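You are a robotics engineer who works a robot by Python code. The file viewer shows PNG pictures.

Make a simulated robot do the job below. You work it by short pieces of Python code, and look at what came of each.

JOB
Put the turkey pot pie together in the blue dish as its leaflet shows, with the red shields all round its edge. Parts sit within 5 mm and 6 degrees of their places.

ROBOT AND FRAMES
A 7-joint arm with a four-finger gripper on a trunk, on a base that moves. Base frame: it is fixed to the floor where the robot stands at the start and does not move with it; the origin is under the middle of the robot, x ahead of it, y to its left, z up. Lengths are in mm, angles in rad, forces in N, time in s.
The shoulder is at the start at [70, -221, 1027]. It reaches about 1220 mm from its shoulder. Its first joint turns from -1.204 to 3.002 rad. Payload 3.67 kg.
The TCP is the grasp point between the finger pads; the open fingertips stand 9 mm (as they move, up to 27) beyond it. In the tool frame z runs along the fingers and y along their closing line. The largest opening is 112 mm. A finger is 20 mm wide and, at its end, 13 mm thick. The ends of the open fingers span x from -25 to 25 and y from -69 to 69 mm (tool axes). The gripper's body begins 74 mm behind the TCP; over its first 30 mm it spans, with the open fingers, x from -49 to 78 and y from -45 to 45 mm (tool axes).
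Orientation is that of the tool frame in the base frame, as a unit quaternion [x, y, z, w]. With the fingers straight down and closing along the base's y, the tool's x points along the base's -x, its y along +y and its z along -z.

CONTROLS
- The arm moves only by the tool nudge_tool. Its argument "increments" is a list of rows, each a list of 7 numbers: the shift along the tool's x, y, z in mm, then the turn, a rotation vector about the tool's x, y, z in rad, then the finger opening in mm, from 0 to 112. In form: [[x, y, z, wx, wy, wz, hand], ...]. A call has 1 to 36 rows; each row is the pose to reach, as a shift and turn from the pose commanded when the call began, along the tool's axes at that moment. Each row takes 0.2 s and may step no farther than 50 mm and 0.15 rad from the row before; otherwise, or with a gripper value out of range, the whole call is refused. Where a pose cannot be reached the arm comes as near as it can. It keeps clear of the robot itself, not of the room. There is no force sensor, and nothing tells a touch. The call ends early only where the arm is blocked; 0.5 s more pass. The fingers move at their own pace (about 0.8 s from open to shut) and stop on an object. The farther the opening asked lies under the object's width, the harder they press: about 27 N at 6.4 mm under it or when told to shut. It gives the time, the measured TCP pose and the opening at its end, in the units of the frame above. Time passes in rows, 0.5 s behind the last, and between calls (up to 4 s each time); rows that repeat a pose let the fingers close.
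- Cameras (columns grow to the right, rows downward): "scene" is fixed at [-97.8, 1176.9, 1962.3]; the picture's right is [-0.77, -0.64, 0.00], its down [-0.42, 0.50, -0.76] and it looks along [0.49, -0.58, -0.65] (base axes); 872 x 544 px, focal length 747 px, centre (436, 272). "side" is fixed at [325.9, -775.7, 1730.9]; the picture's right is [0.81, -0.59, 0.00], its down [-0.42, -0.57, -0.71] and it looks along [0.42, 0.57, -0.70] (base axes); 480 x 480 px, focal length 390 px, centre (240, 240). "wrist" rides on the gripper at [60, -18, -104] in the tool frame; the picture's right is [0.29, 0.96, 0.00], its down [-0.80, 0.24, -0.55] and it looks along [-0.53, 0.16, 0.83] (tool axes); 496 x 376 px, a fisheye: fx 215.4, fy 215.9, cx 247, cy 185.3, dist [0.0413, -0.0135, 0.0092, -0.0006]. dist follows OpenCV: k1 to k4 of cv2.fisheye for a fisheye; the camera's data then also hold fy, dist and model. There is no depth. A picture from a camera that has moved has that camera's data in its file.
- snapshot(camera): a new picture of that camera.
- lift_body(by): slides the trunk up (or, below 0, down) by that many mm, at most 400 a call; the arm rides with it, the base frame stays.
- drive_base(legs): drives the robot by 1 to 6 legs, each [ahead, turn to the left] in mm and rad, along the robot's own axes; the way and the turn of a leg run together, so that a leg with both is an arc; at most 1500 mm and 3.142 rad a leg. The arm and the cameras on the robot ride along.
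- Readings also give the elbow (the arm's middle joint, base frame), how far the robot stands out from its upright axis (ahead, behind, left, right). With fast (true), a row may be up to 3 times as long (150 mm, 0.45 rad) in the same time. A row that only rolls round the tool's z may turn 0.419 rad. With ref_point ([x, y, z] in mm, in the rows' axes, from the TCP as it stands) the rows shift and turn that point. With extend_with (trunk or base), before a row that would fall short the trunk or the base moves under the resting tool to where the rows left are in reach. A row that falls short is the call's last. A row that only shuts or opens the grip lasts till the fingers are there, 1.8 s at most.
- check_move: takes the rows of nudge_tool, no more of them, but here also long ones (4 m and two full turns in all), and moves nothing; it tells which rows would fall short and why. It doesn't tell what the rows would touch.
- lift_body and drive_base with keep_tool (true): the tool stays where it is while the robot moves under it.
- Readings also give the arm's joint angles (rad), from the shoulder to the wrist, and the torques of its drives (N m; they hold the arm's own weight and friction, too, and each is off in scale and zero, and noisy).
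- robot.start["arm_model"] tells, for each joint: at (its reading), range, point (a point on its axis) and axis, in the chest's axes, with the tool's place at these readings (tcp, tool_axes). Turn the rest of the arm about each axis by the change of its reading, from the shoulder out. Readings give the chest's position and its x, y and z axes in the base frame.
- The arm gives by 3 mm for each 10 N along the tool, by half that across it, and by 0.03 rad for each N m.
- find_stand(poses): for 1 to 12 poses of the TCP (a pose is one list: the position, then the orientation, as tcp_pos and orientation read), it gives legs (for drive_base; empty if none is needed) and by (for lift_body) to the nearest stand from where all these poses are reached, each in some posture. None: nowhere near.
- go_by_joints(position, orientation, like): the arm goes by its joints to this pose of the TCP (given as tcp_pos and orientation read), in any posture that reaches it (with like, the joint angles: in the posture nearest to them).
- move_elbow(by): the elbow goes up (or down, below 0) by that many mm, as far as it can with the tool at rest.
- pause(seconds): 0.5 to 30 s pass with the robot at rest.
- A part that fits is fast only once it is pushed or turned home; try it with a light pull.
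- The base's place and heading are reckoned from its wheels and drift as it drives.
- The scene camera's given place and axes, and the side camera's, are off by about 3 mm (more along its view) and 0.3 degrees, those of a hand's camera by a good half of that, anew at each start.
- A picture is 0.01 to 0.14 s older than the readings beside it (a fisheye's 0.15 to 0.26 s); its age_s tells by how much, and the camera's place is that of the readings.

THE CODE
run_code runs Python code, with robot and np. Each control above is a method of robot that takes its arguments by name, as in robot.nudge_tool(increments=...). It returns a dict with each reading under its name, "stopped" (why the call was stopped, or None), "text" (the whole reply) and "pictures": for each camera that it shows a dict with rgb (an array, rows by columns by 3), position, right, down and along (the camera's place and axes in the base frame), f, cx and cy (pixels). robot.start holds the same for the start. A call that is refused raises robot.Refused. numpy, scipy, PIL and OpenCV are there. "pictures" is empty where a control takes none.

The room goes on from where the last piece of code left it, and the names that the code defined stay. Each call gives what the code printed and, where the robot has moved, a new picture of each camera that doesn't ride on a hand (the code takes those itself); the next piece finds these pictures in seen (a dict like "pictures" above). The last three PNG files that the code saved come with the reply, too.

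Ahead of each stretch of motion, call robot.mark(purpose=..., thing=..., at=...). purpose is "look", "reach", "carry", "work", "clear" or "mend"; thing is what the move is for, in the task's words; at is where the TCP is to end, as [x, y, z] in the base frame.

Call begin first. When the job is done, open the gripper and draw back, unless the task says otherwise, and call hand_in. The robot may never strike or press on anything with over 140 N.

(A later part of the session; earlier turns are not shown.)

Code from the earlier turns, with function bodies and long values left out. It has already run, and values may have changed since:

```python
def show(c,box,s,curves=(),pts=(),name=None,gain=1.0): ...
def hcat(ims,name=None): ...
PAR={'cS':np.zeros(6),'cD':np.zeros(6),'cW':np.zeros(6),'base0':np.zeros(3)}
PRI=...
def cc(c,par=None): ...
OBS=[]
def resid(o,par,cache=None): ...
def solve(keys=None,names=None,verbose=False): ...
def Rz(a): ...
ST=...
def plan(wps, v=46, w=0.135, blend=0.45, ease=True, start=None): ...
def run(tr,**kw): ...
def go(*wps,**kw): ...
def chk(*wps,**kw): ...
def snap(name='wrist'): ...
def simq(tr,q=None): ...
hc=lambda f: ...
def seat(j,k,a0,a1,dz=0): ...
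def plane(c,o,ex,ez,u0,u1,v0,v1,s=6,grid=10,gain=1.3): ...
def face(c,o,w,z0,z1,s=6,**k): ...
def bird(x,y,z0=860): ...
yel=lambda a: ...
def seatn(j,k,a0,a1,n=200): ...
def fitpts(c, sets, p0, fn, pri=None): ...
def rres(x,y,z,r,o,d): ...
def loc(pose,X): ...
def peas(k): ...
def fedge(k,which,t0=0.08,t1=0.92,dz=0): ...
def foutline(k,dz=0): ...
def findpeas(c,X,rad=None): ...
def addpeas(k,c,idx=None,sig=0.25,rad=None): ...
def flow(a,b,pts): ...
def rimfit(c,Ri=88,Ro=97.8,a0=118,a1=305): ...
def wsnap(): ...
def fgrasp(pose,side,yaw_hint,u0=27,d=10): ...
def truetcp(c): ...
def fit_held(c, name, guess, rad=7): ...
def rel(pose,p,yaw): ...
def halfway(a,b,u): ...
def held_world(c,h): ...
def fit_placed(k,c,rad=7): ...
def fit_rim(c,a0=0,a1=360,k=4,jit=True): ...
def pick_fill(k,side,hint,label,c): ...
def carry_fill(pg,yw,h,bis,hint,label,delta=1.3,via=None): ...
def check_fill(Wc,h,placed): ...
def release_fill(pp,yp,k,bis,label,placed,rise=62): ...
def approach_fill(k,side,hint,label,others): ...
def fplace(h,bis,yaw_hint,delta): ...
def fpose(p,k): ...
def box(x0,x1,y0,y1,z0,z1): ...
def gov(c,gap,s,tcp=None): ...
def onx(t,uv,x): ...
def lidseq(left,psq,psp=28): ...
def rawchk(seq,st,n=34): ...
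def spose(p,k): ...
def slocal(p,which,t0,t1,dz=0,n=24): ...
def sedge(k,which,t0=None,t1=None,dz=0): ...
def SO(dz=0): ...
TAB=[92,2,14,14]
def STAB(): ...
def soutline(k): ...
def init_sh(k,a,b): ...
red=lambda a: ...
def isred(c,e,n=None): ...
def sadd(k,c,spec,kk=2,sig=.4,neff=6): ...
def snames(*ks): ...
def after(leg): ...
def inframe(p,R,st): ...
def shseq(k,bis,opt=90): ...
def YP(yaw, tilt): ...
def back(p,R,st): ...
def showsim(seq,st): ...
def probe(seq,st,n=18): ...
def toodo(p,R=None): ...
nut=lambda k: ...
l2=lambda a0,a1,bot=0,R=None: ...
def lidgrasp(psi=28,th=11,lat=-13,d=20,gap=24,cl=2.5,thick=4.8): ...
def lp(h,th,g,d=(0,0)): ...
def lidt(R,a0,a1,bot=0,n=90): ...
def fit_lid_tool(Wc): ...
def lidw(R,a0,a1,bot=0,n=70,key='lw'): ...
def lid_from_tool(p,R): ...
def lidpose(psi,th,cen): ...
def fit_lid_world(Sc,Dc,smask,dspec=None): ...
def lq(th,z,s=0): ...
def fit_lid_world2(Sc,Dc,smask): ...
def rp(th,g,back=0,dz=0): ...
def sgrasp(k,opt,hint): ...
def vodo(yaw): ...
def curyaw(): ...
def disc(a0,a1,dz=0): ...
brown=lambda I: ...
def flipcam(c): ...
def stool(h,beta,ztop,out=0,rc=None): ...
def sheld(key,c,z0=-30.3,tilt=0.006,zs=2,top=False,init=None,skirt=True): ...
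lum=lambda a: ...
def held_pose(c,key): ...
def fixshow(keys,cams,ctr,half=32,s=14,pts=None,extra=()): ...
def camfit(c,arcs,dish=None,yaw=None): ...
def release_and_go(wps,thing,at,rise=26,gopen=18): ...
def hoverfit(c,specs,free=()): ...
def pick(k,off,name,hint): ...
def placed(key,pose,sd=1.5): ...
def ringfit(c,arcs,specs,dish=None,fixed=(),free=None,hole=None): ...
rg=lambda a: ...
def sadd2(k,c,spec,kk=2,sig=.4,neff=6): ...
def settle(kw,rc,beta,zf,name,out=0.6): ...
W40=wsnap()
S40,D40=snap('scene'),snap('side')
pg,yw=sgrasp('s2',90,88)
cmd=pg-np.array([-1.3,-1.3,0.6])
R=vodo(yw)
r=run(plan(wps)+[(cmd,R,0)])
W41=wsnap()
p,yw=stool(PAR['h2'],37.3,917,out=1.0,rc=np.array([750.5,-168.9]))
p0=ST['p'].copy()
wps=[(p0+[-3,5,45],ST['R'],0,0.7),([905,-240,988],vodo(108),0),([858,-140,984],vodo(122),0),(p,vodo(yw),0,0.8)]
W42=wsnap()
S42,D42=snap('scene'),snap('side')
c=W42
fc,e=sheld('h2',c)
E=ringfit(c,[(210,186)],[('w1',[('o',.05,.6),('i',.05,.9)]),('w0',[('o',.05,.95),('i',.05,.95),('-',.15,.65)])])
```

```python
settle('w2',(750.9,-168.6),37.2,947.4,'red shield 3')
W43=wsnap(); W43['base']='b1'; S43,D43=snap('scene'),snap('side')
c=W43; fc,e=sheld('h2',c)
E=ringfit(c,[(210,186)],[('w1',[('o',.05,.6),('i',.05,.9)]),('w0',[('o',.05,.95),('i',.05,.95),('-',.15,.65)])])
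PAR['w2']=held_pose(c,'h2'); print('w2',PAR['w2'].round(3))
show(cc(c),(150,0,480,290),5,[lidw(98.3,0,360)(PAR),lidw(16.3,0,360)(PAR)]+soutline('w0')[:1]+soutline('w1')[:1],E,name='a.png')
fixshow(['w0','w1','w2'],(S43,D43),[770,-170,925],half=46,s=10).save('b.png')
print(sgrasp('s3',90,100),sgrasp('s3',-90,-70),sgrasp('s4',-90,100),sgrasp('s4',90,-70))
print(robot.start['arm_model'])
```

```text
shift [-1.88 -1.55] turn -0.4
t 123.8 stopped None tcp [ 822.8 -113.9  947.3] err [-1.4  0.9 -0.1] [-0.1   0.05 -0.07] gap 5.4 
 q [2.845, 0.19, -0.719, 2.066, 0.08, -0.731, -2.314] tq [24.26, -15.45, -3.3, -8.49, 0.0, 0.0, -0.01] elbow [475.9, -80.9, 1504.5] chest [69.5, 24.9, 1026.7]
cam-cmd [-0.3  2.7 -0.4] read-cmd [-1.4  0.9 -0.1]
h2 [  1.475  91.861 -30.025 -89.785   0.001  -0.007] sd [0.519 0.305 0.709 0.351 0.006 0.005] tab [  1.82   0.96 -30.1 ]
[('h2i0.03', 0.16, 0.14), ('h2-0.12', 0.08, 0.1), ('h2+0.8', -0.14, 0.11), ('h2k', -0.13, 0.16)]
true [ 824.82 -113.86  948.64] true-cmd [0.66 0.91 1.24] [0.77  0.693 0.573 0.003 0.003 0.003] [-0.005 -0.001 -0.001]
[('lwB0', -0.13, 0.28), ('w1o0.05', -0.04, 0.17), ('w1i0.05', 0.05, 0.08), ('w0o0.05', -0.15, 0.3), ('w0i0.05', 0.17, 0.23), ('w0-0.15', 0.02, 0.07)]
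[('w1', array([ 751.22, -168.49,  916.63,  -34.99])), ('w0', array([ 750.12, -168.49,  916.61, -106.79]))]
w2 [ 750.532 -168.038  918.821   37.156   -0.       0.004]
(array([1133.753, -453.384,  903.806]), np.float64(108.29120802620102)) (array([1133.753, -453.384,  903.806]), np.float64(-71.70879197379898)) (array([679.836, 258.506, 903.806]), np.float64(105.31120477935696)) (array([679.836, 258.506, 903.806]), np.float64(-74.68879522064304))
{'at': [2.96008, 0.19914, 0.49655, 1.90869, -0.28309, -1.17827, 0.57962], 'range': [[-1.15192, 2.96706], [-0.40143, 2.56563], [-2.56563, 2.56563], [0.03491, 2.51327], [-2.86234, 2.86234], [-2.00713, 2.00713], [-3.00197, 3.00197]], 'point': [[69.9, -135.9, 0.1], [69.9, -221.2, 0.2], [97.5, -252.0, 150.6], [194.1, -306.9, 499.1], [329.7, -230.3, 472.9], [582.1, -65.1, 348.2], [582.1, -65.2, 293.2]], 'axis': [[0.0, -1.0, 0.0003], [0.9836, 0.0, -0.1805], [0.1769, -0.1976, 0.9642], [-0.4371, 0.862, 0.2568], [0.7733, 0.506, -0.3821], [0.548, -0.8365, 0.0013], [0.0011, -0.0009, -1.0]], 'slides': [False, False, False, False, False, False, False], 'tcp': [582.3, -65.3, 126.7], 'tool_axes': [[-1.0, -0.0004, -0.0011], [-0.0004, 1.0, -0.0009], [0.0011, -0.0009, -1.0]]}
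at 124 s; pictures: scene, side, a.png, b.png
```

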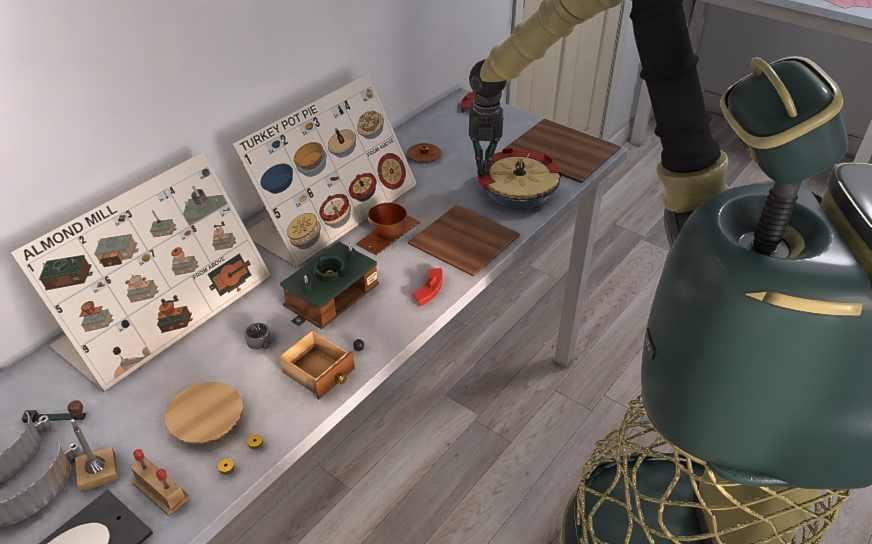

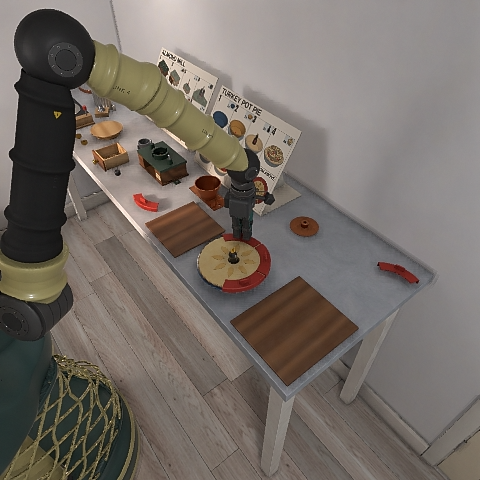

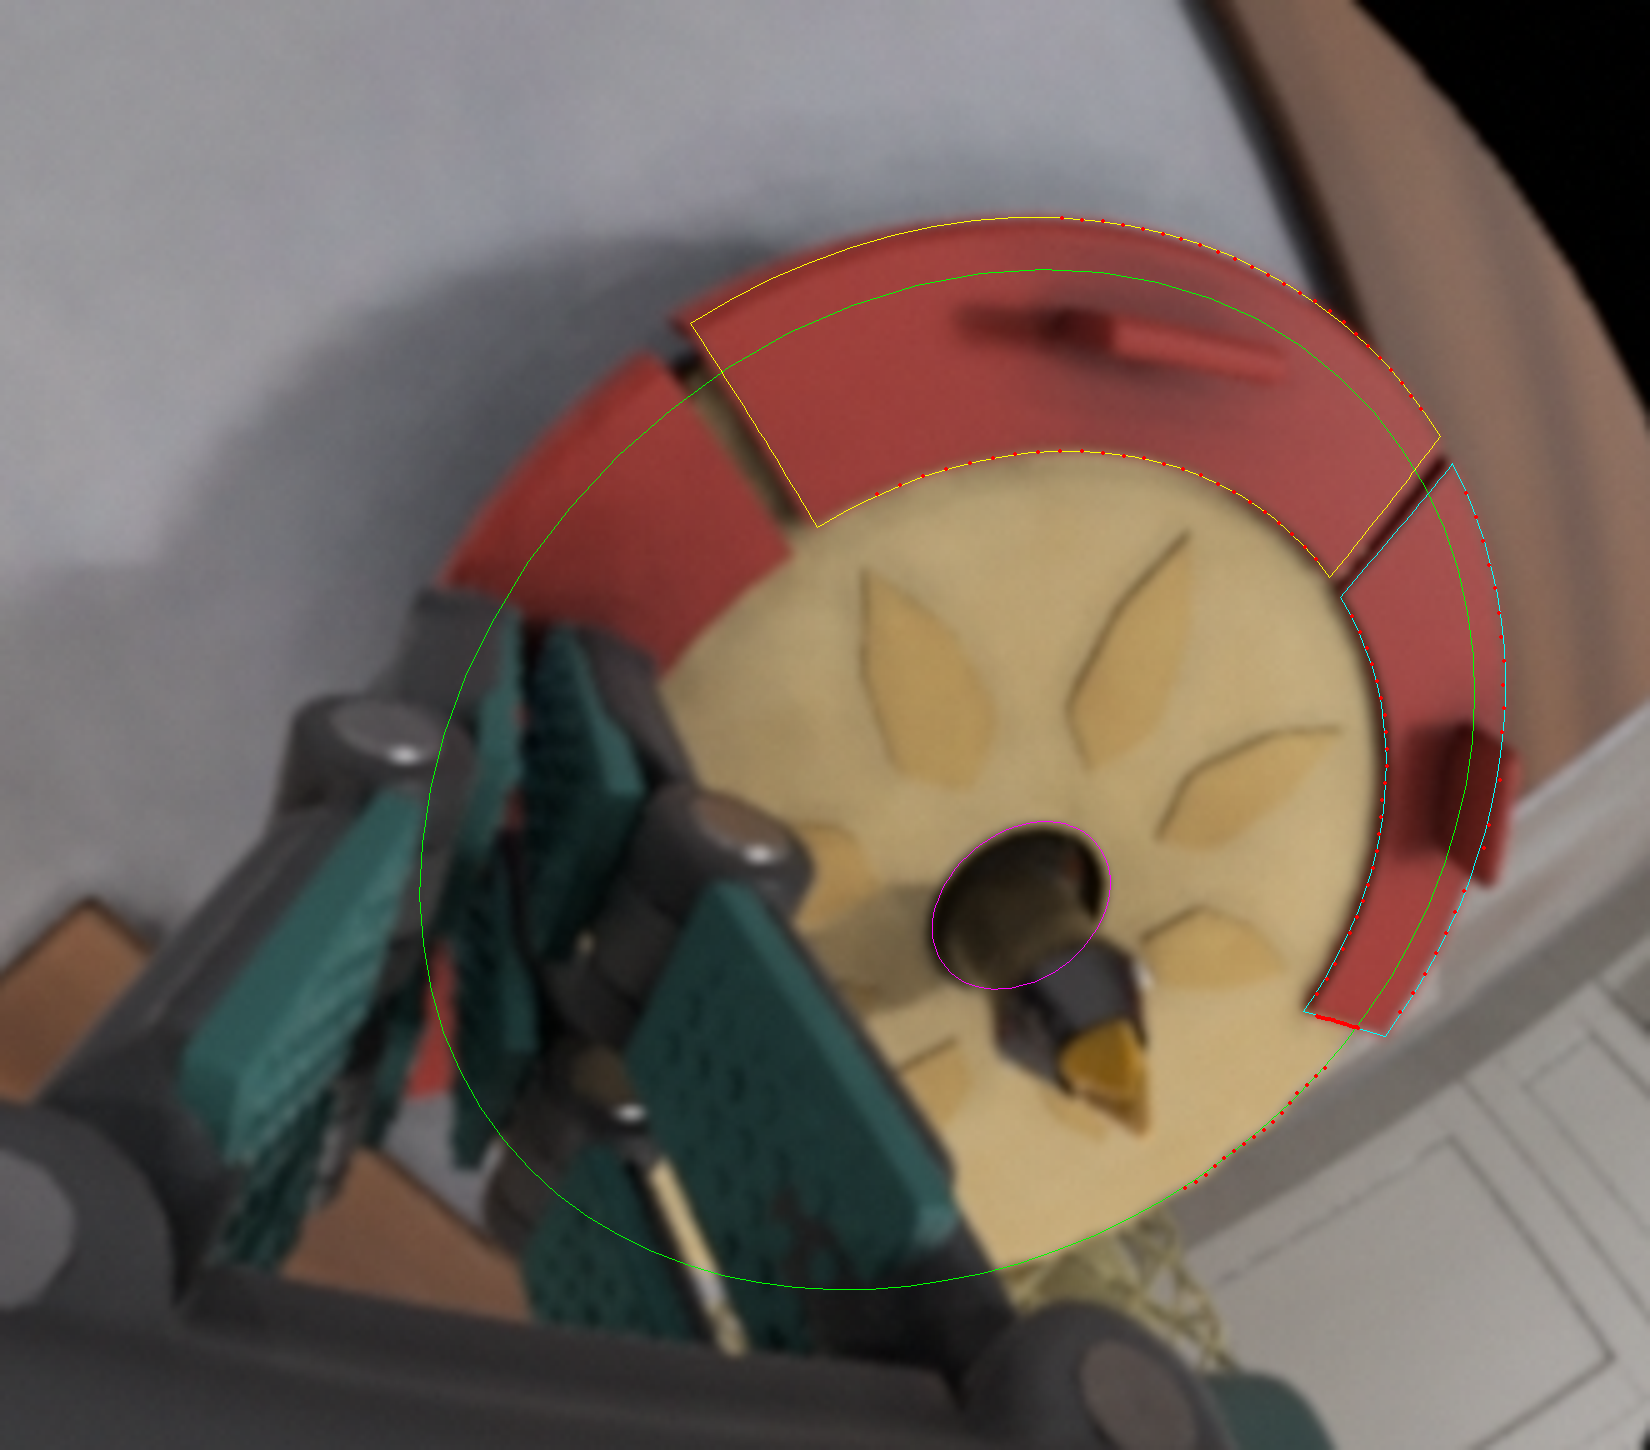

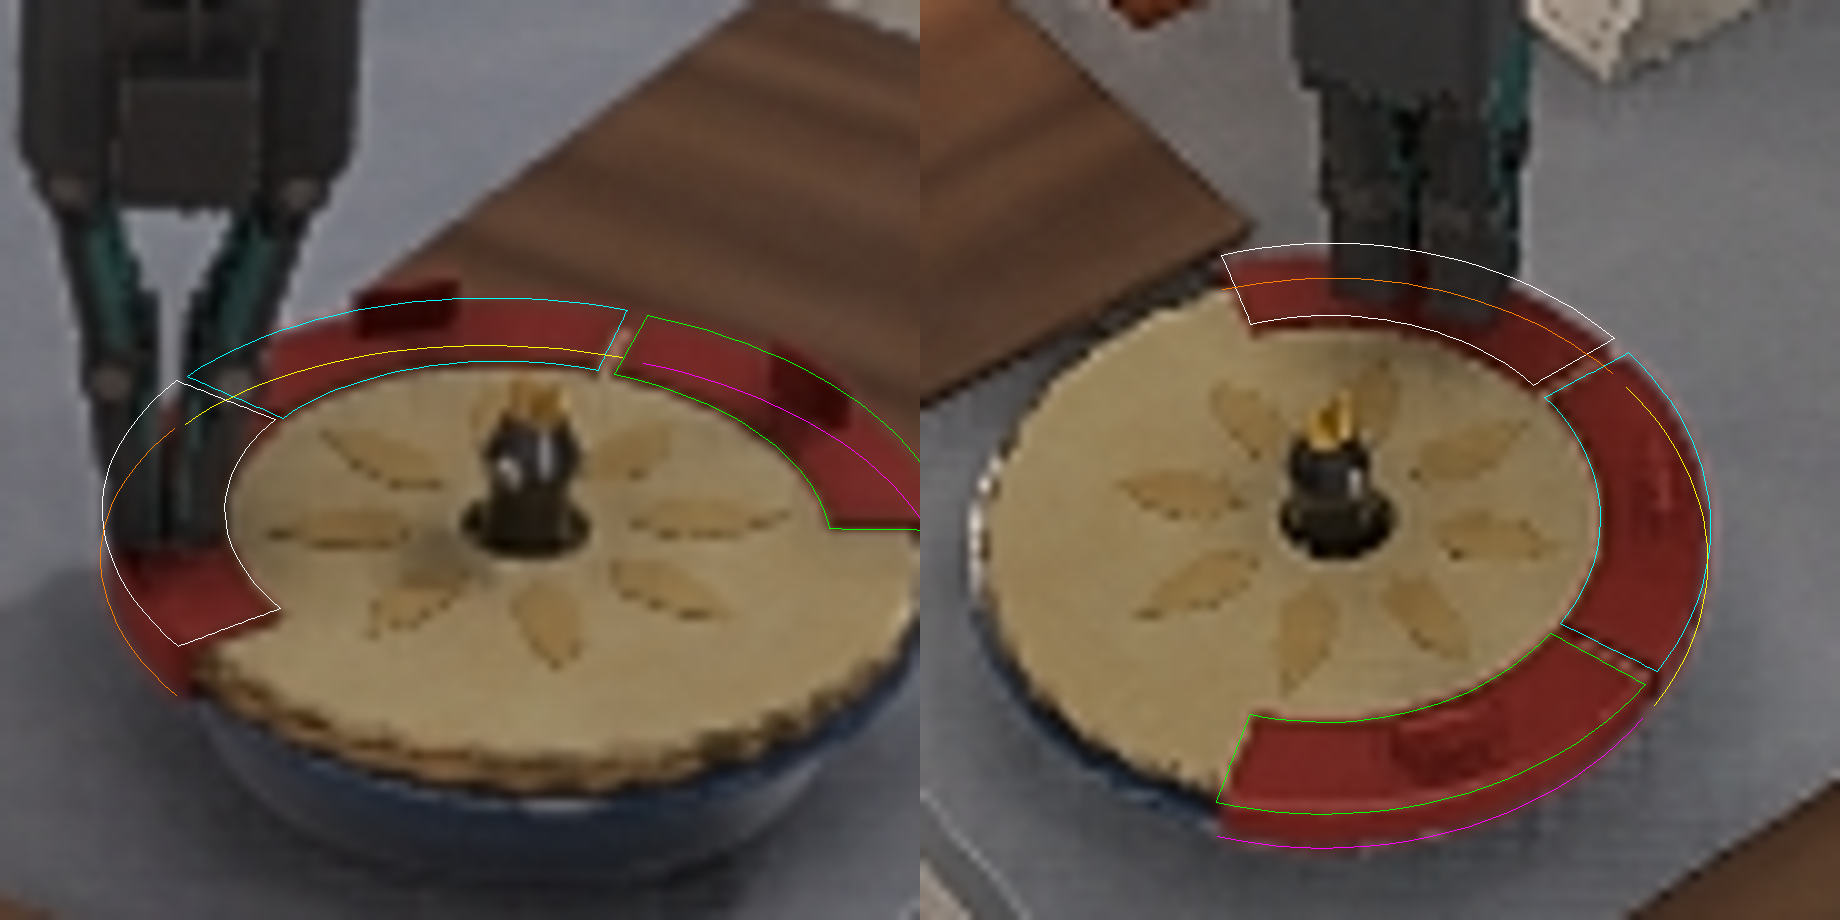

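```python
placed('w2',PAR['w2'],1.0)
pg,yw=sgrasp('s4',-90,100); cmd=pg-np.array([-0.5,0,0.5]); print(cmd,yw); R=vodo(yw)
wps=[([800,-50,995],vodo(123),18),([695,225,975],vodo(107),18),(cmd+[0,0,30],R,18,0.8)]
print(chk(*wps)); print(simq(plan(wps))[[0,5,-1]].round(2))
release_and_go(wps,('red shield 3','red shield 4'),cmd)
W44=wsnap(); W44['base']='b1'; S44,D44=snap('scene'),snap('side')
c=W44;H,Wd=c['rgb'].shape[:2]
show(cc(c),(0,0,Wd,H),3,soutline('s4'),name='a.png')
fixshow(['w0','w1','w2'],(S44,D44),[750,-170,915],half=46,s=10).save('b.png')
```

```text
[680.336 258.506 903.306] 105.31120477935696
11 rows: every row is in reach
None
[[ 2.85  0.16 -0.7   2.07  0.1  -0.75 -2.29  0.  ]
 [ 2.83 -0.15 -0.44  2.13  0.36 -0.82 -1.94  0.01]
 [ 2.75 -0.35 -0.23  2.1   0.59 -0.8  -1.66  0.  ]]
t 125.1 stopped None tcp [ 823.4 -113.8  974.3] err [-0.8  1.   0.9] [-0.1   0.05 -0.07] gap 18.3 
 q [2.876, 0.171, -0.726, 2.049, 0.07, -0.784, -2.306] tq [24.39, -15.63, -2.93, -9.75, 0.11, -0.31, 0.07] elbow [459.5, -83.5, 1507.5] chest [69.7, 24.8, 1026.6]
t 127.7 stopped None tcp [679.3 258.2 933.4] err [-1.  -0.3  0.1] [-0.11  0.23  0.12] gap 18.3 
 q [2.772, -0.232, -0.138, 2.098, 0.398, -0.744, -1.491] tq [32.07, 8.85, -7.01, -8.68, 0.21, -0.05, -0.07] elbow [358.1, 130.3, 1486.8] chest [69.5, 24.8, 1027.1]
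cam-cmd [-0.1  0.9 -0.6] read-cmd [-1.  -0.3  0.1]
at 128 s; pictures: scene, side, a.png, b.png
```

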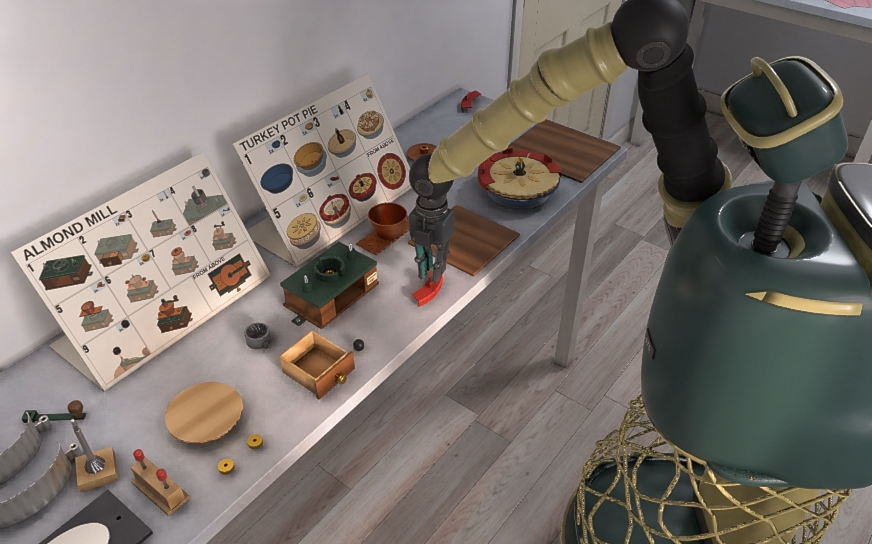

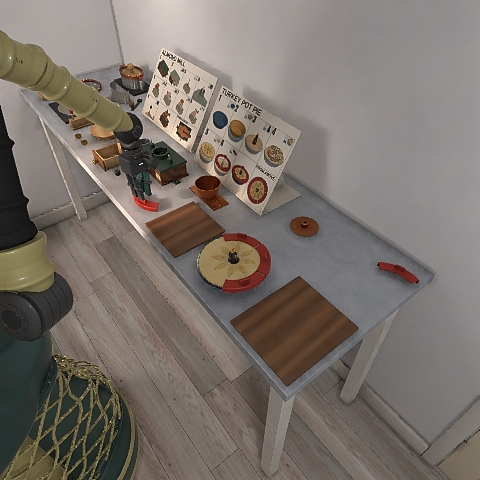

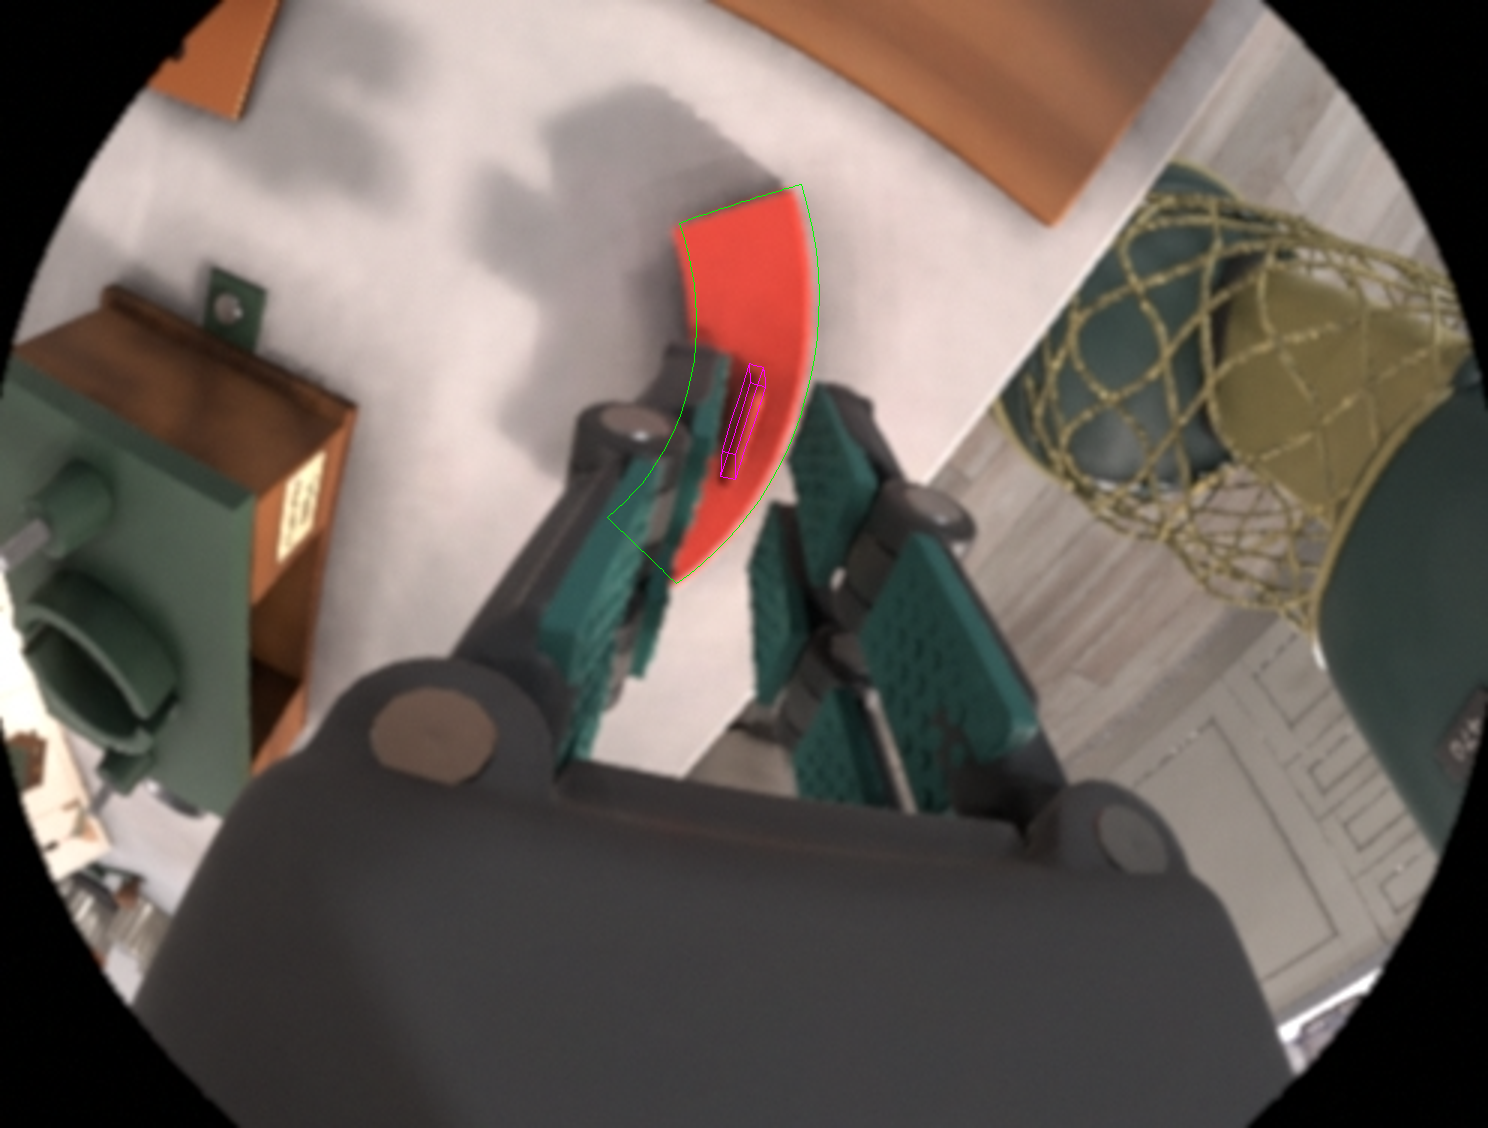

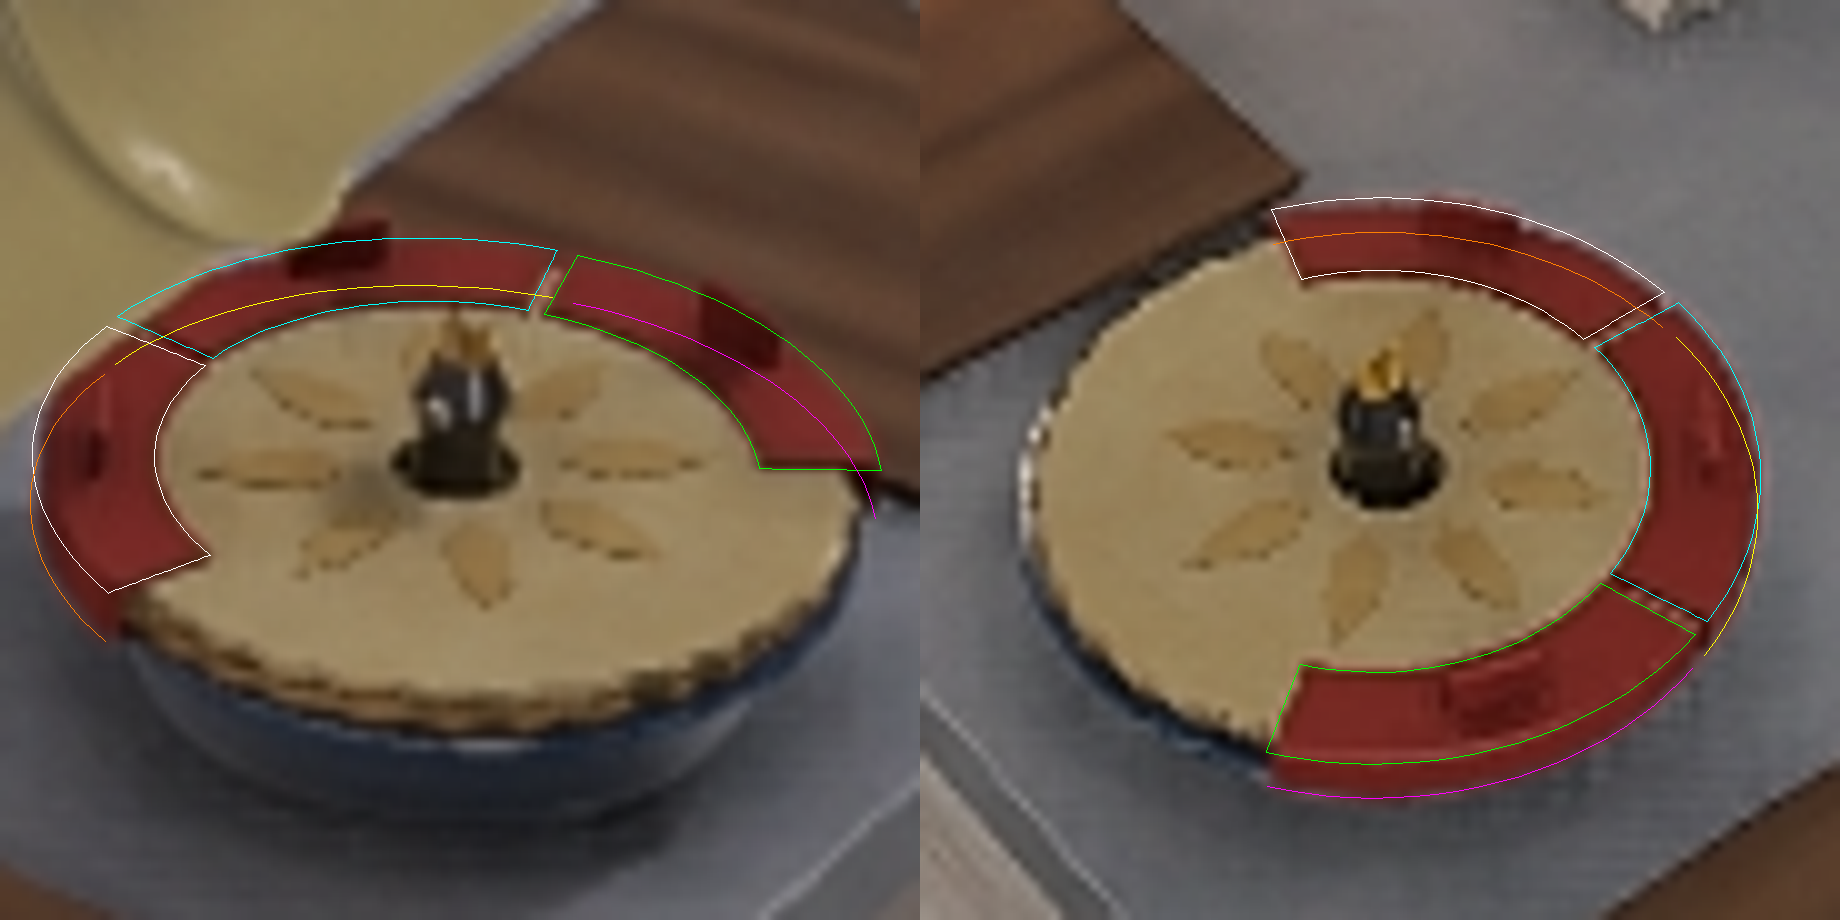

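```python
c=W44
E,off=hoverfit(c,[('s4',[('o',.05,.95),('i',.76,.97),('+',.15,.85)])],free=('s4',))
im1=show(cc(c),(180,40,320,220),5,soutline('s4'),E)
off[2]=np.clip(off[2],-1.5,1.5)*0.5
pg,yw=sgrasp('s4',-90,100); cmd=pg-off; R=vodo(yw); print(cmd,yw)
assert np.linalg.norm(cmd[:2]-ST['p'][:2])<5
robot.mark(purpose='reach',thing='red shield 4',at=[float(x) for x in cmd])
r=run(plan([(cmd+[0,0,12],R,18,0.5),(cmd,R,18,0.35)])+[(cmd,R,0)]); assert 3.5<r['finger_gap']<8
W45=wsnap(); W45['base']='b1'
PAR['h4']=np.array([0,-91,-30.3,90,0,0.])
fc=flipcam(W45)
hcat([im1,show(cc(fc),(170,40,350,240),5,soutline('h4'))]).save('a.png')
```

```text
true [679.15 258.51 931.48] true-cmd [-1.19 -0.   -1.83] [0.887 0.953 0.932 0.005 0.005 0.005] [-0.004  0.005 -0.001]
[('s4o0.05', 0.05, 0.19), ('s4i0.76', -0.04, 0.04), ('s4+0.15', -0.01, 0.04)]
[array([ 767.48,  283.02, -164.66])]
[681.004 258.967 904.556] 105.34232399473575
t 129.2 stopped None tcp [679.5 259.3 902.2] err [-1.5  0.3 -2.4] [-0.11  0.23  0.09] gap 5.2 
 q [2.728, -0.216, -0.127, 2.108, 0.401, -0.682, -1.492] tq [33.1, 8.59, -6.73, -7.46, 0.16, -0.03, -0.02] elbow [375.4, 136.2, 1477.3] chest [69.4, 25.0, 1027.1]
cam-cmd [-1.6  0.5 -2.3] read-cmd [-1.5  0.3 -2.4]
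at 129 s; pictures: scene, side, a.png
```

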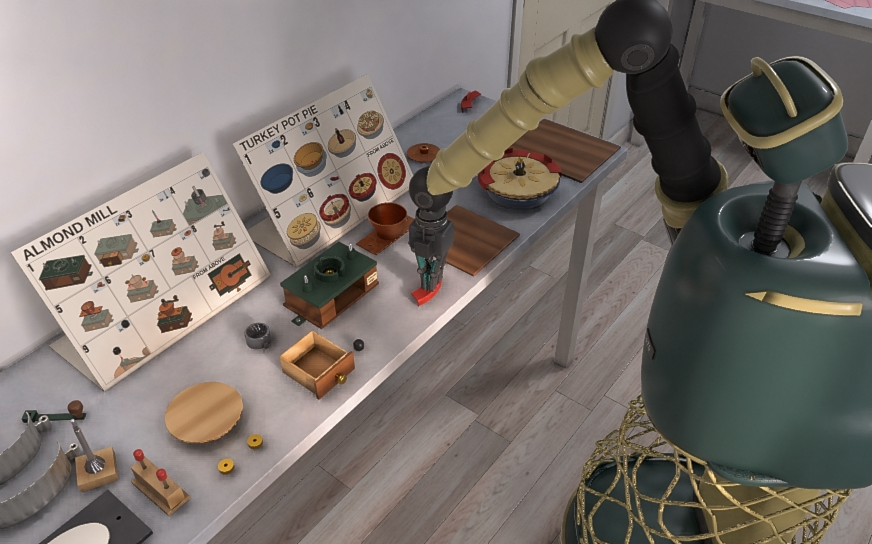

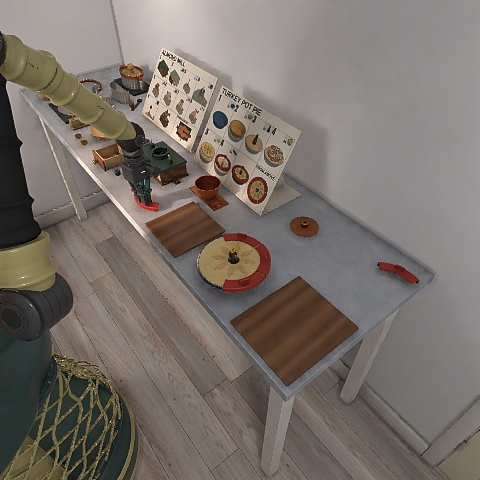

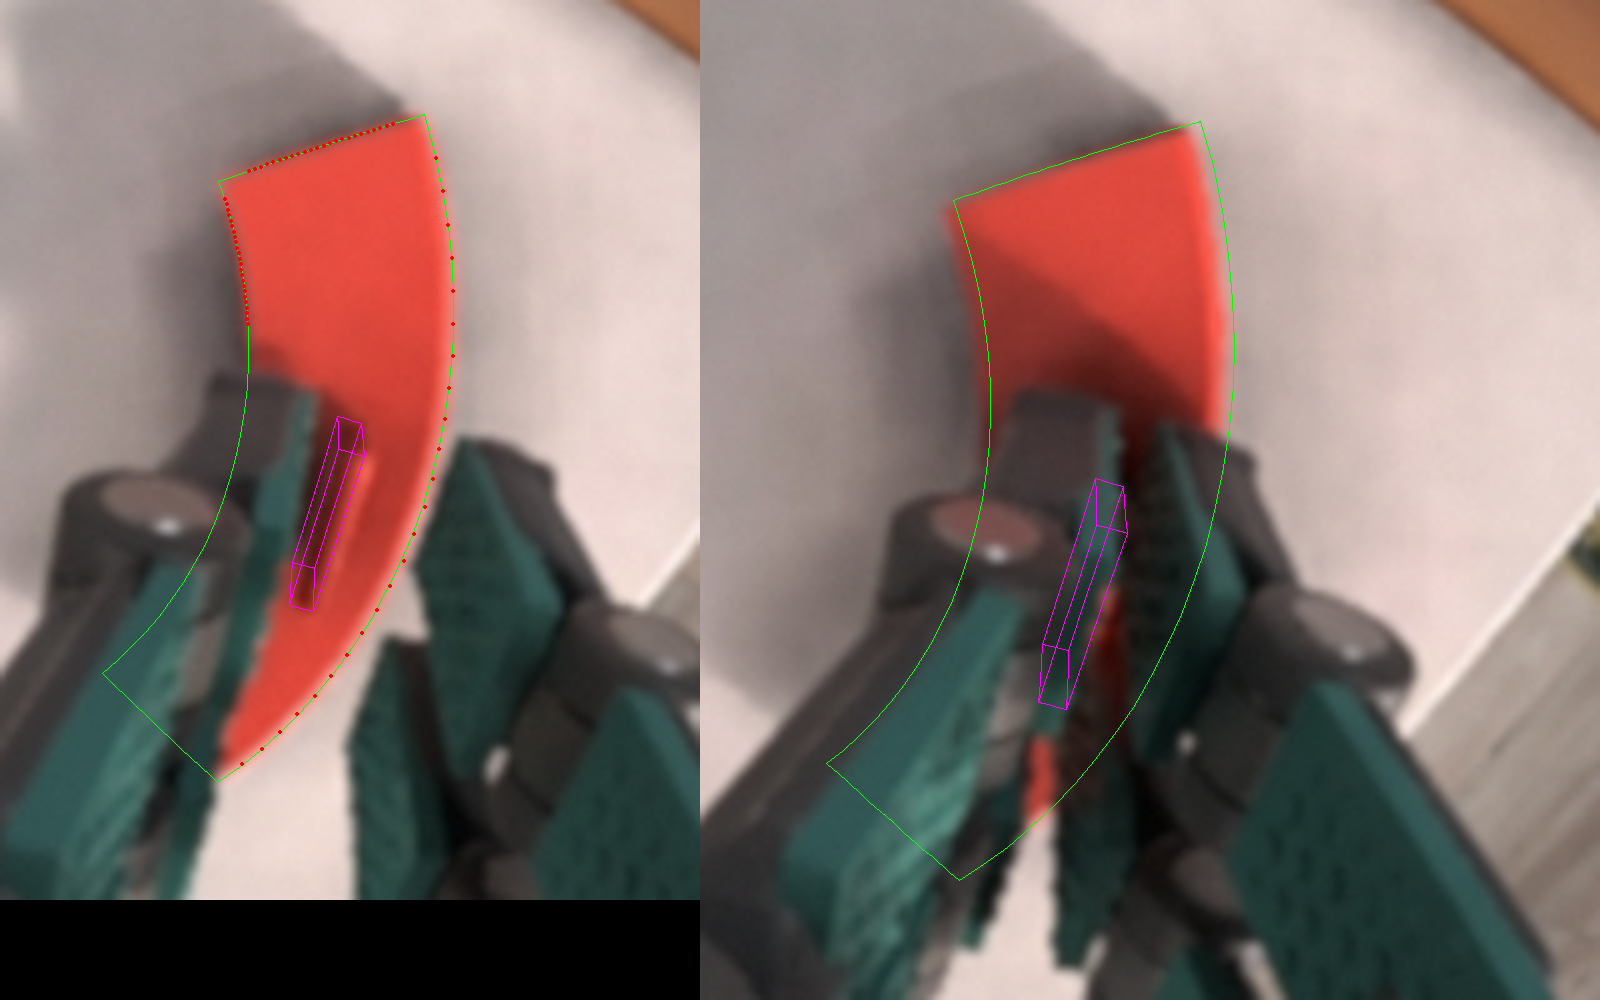

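```python
def sheld2(key,c,z0=-28.0,zs=1.2,far=True):
    fc=flipcam(c)
    if key not in PAR: PAR[key]=np.array([0,-91,z0,90,0,0.])
    PRI[key]=(np.array([0,-90.6,z0,90,0,0.]),np.array([6,.8,zs,.7,.006,.006]))
    OBS[:]=[o for o in OBS if o[0][:2]!=key]
    for it in range(3):
        e=sadd2(key,fc,[('o',.73,.97),('i',.72,.97),('+',.12,.88)],5 if it==0 else 2.5); sd=solve([key],snames(key))
    print(key,PAR[key].round(3),'sd',sd[key].round(3),'tab',loc(PAR[key],[TAB[0],0,0])[0].round(2))
    print([(o[0],float(np.mean(resid(o,PAR)).round(2)),float(np.std(resid(o,PAR)).round(2))) for o in OBS if o[0][:2]==key])
    return fc,e
fc,e=sheld2('h4',W45)
p,yw=stool(PAR['h4'],181.2,917,out=1.2,rc=np.array([750.4,-168.7])); p[2]=962; p[:2]-=[-0.5,0]; print(p,yw)
p0=ST['p'].copy()
wps=[(p0+[-1,-5,45],ST['R'],0,0.7),([660,-90,982],vodo(93),0),(p,vodo(yw),0,0.8)]
print(chk(*wps))
robot.mark(purpose='carry',thing='red shield 4',at=[float(p[0]),float(p[1]),944.0])
go(*wps)
W46=wsnap(); W46['base']='b1'; S46,D46=snap('scene'),snap('side')
c=W46; fc,e=sheld2('h4',c)
PAR['w4']=held_pose(c,'h4'); print('w4',PAR['w4'].round(3))
show(cc(c),(20,0,380,290),5,[lidw(98.3,0,360)(PAR),lidw(16.3,0,360)(PAR)]+[soutline(k)[0] for k in('w0','w1','w2','w4')],e,name='a.png')
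```

```text
h4 [  1.371 -91.874 -28.386  90.202  -0.001  -0.   ] sd [0.545 0.254 0.678 0.371 0.006 0.006] tab [  1.05  -0.97 -28.46]
[('h4o0.73', -0.03, 0.19), ('h4i0.72', -0.0, 0.14), ('h4+0.12', -0.01, 0.06)]
[ 657.864 -171.696  962.   ] 90.9977216257273
13 rows: every row is in reach
None
t 132.4 stopped None tcp [ 656.  -169.7  962.1] err [-1.9  2.   0.1] [-0.16  0.16  0.2 ] gap 5.2 
 q [2.852, -0.112, -1.025, 2.41, 0.461, -0.728, -2.248] tq [19.56, -5.65, -6.14, -8.11, 0.14, -0.24, -0.01] elbow [374.5, 29.8, 1518.4] chest [69.4, 24.9, 1027.1]
cam-cmd [-0.8  2.3 -1.5] read-cmd [-1.9  2.   0.1]
h4 [  1.326 -91.932 -28.642  90.074  -0.001  -0.001] sd [0.555 0.257 0.682 0.378 0.006 0.006] tab [  1.21  -1.03 -28.77]
[('h4o0.73', -0.05, 0.13), ('h4i0.72', 0.02, 0.22), ('h4+0.12', -0.01, 0.15)]
w4 [ 747.858 -165.139  932.341 -178.727   -0.002    0.002]
at 132 s; pictures: scene, side, a.png
```

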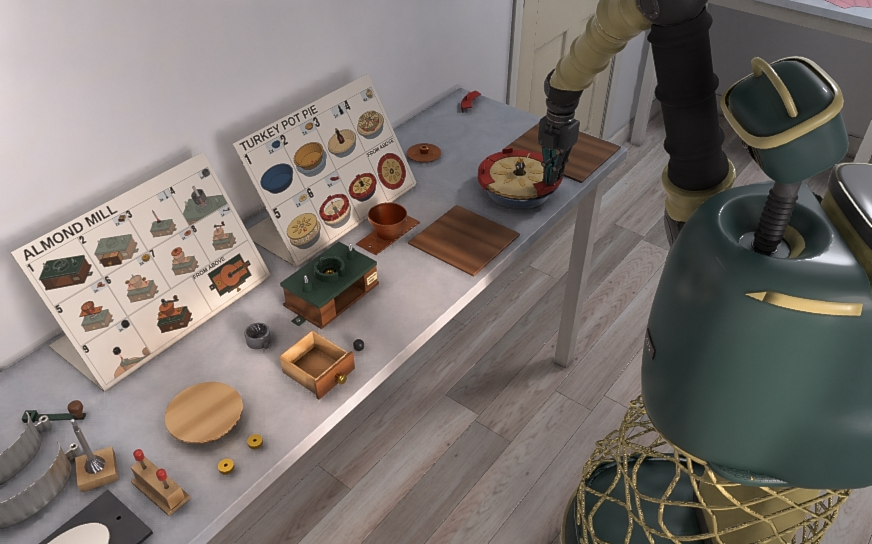

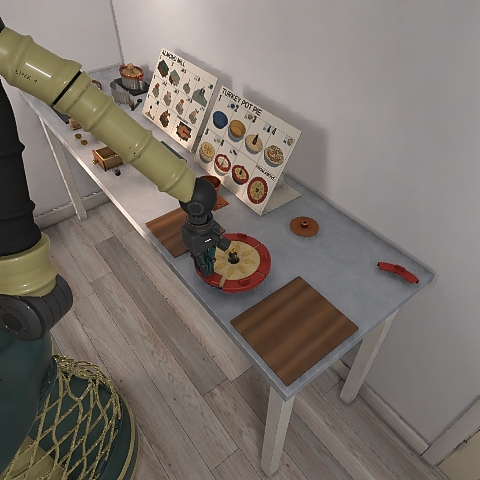

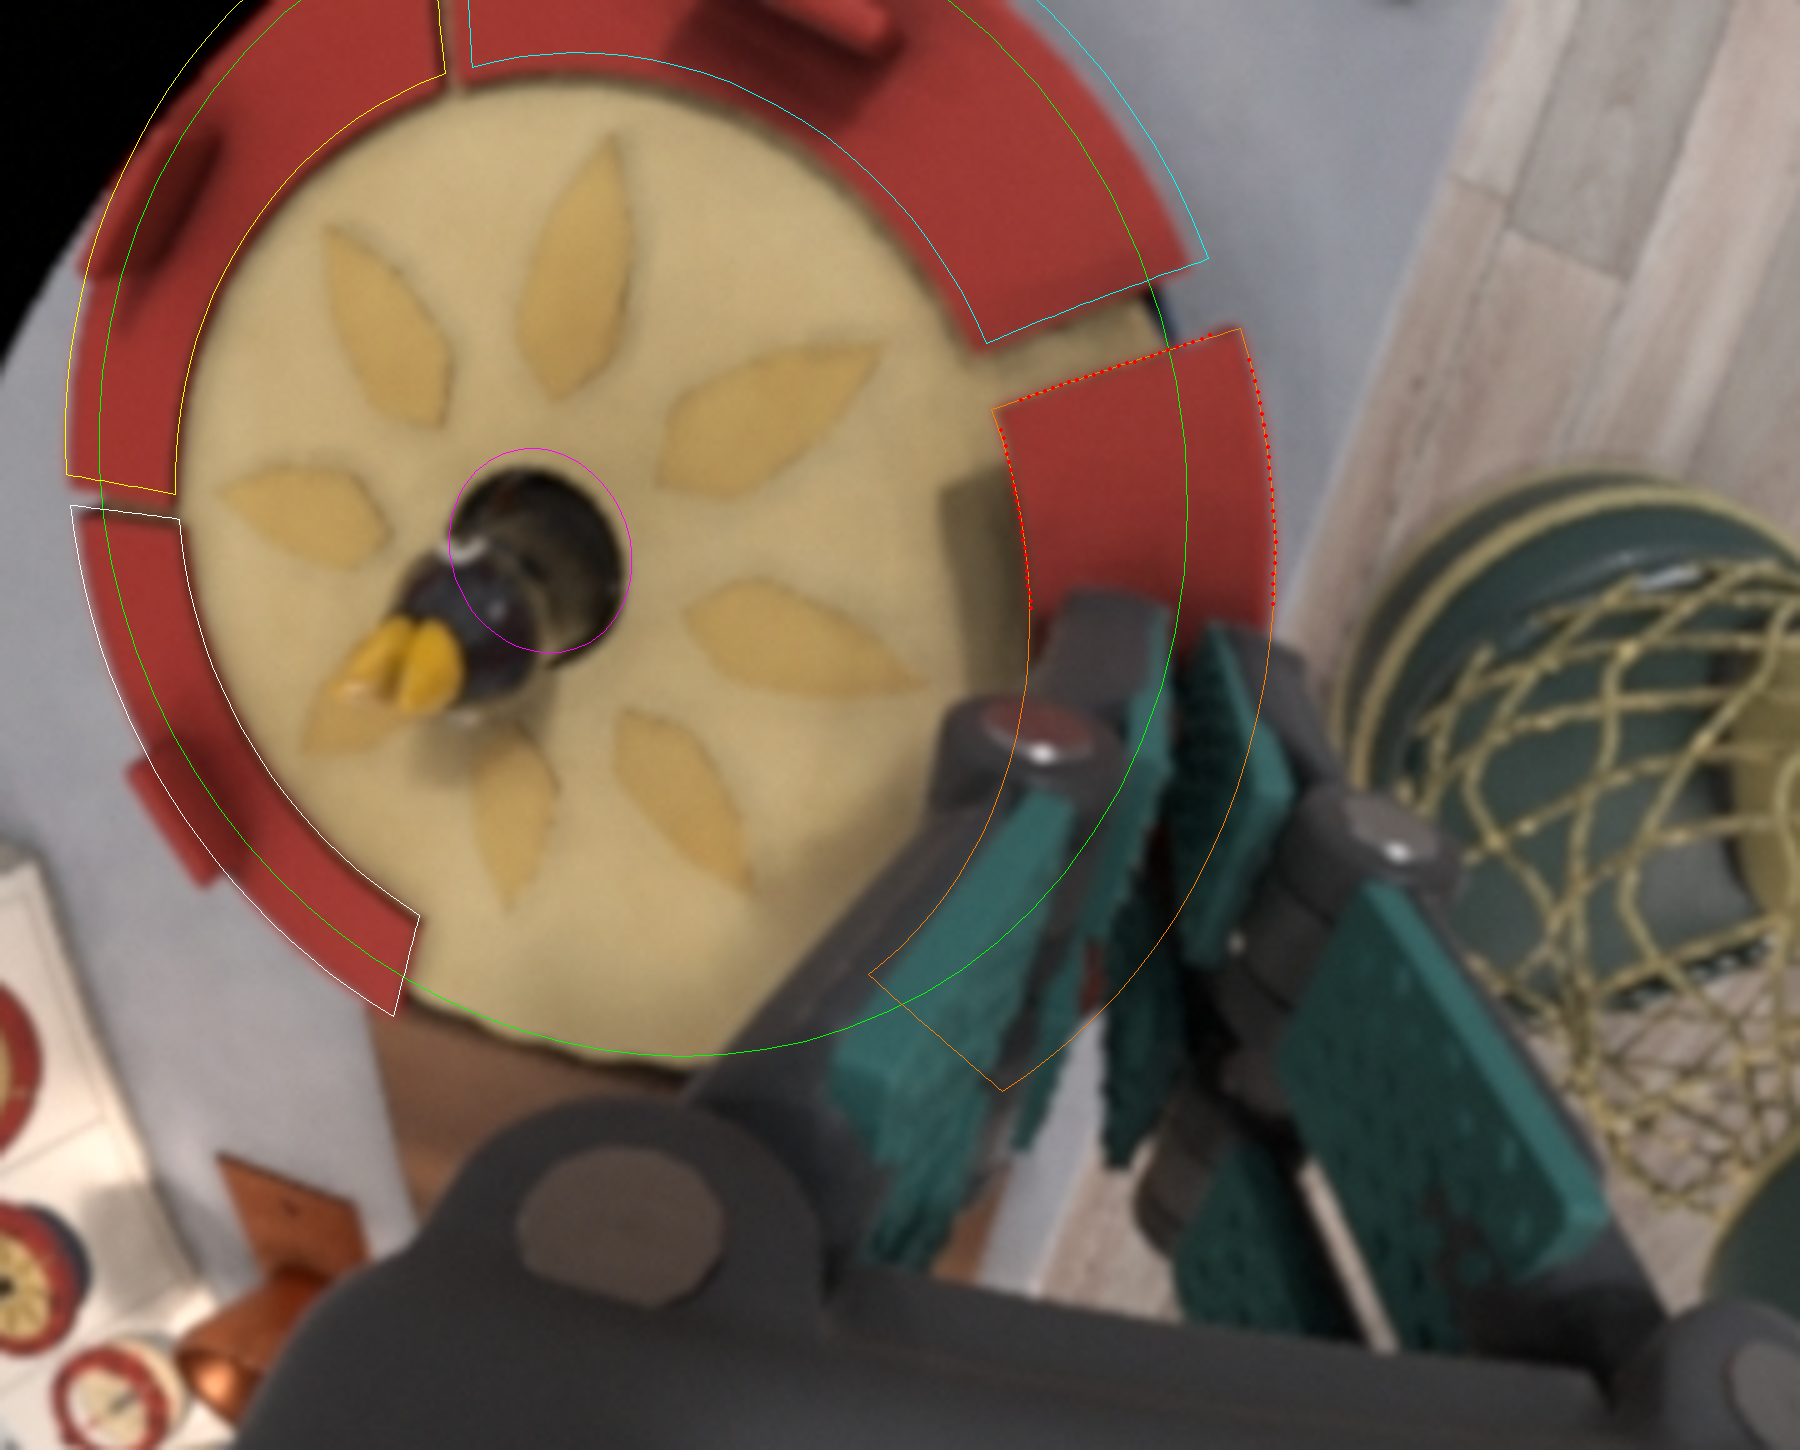

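```python
c=W46
SP46=[('w0',[('o',.03,.33),('i',.05,.95),('+',.6,.9)][:2]),('w1',[('o',.75,.95),('i',.05,.95),('+',.15,.85)]),('w2',[('o',.05,.3),('o',.72,.95),('i',.05,.95),('+',.15,.6)])]
E=ringfit(c,[(75,108)],SP46)
PAR['w4']=held_pose(c,'h4'); print('w4',PAR['w4'].round(3))
def tabpol(k,ctr=(750.1,-168.6)):
    t=loc(PAR[k],[TAB[0],0,0])[0][:2]-ctr; return np.round([np.hypot(*t),np.degrees(np.arctan2(t[1],t[0])),PAR[k][3]],2)
for k in('w0','w1','w2','w4'): print(k,tabpol(k))
show(cc(c),(20,0,380,290),5,[lidw(98.3,0,360)(PAR),lidw(16.3,0,360)(PAR)]+[soutline(k)[0] for k in('w0','w1','w2','w4')],E,name='a.png')
fixshow(['w0','w1','w2','w4'],(S46,D46),[750,-170,915],half=46,s=10).save('b.png')
```

```text
true [ 654.58 -170.65  961.74] true-cmd [-3.28  1.05 -0.26] [0.504 0.702 0.497 0.003 0.003 0.003] [-0.003 -0.003  0.001]
[('lwB0', 0.36, 0.35), ('w0o0.03', -0.0, 0.09), ('w0i0.05', 0.02, 0.11), ('w1o0.75', -0.22, 0.12), ('w1i0.05', 0.3, 0.24), ('w1+0.15', -0.06, 0.17), ('w2o0.05', -0.12, 0.06), ('w2o0.72', -0.1, 0.1), ('w2i0.05', 0.19, 0.15), ('w2+0.15', 0.01, 0.08)]
[('w0', array([ 750.09, -168.48,  916.6 , -106.78])), ('w1', array([ 751.28, -168.43,  916.71,  -34.6 ])), ('w2', array([ 750.06, -167.95,  916.57,   37.08]))]
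w4 [ 746.544 -167.607  933.323 -178.806   -0.002   -0.004]
w0 [  90.79 -106.81 -106.78]
w1 [ 91.77 -34.1  -34.6 ]
w2 [91.26 37.43 37.08]
w4 [  94.44 -179.45 -178.81]
at 132 s; pictures: a.png, b.png
```

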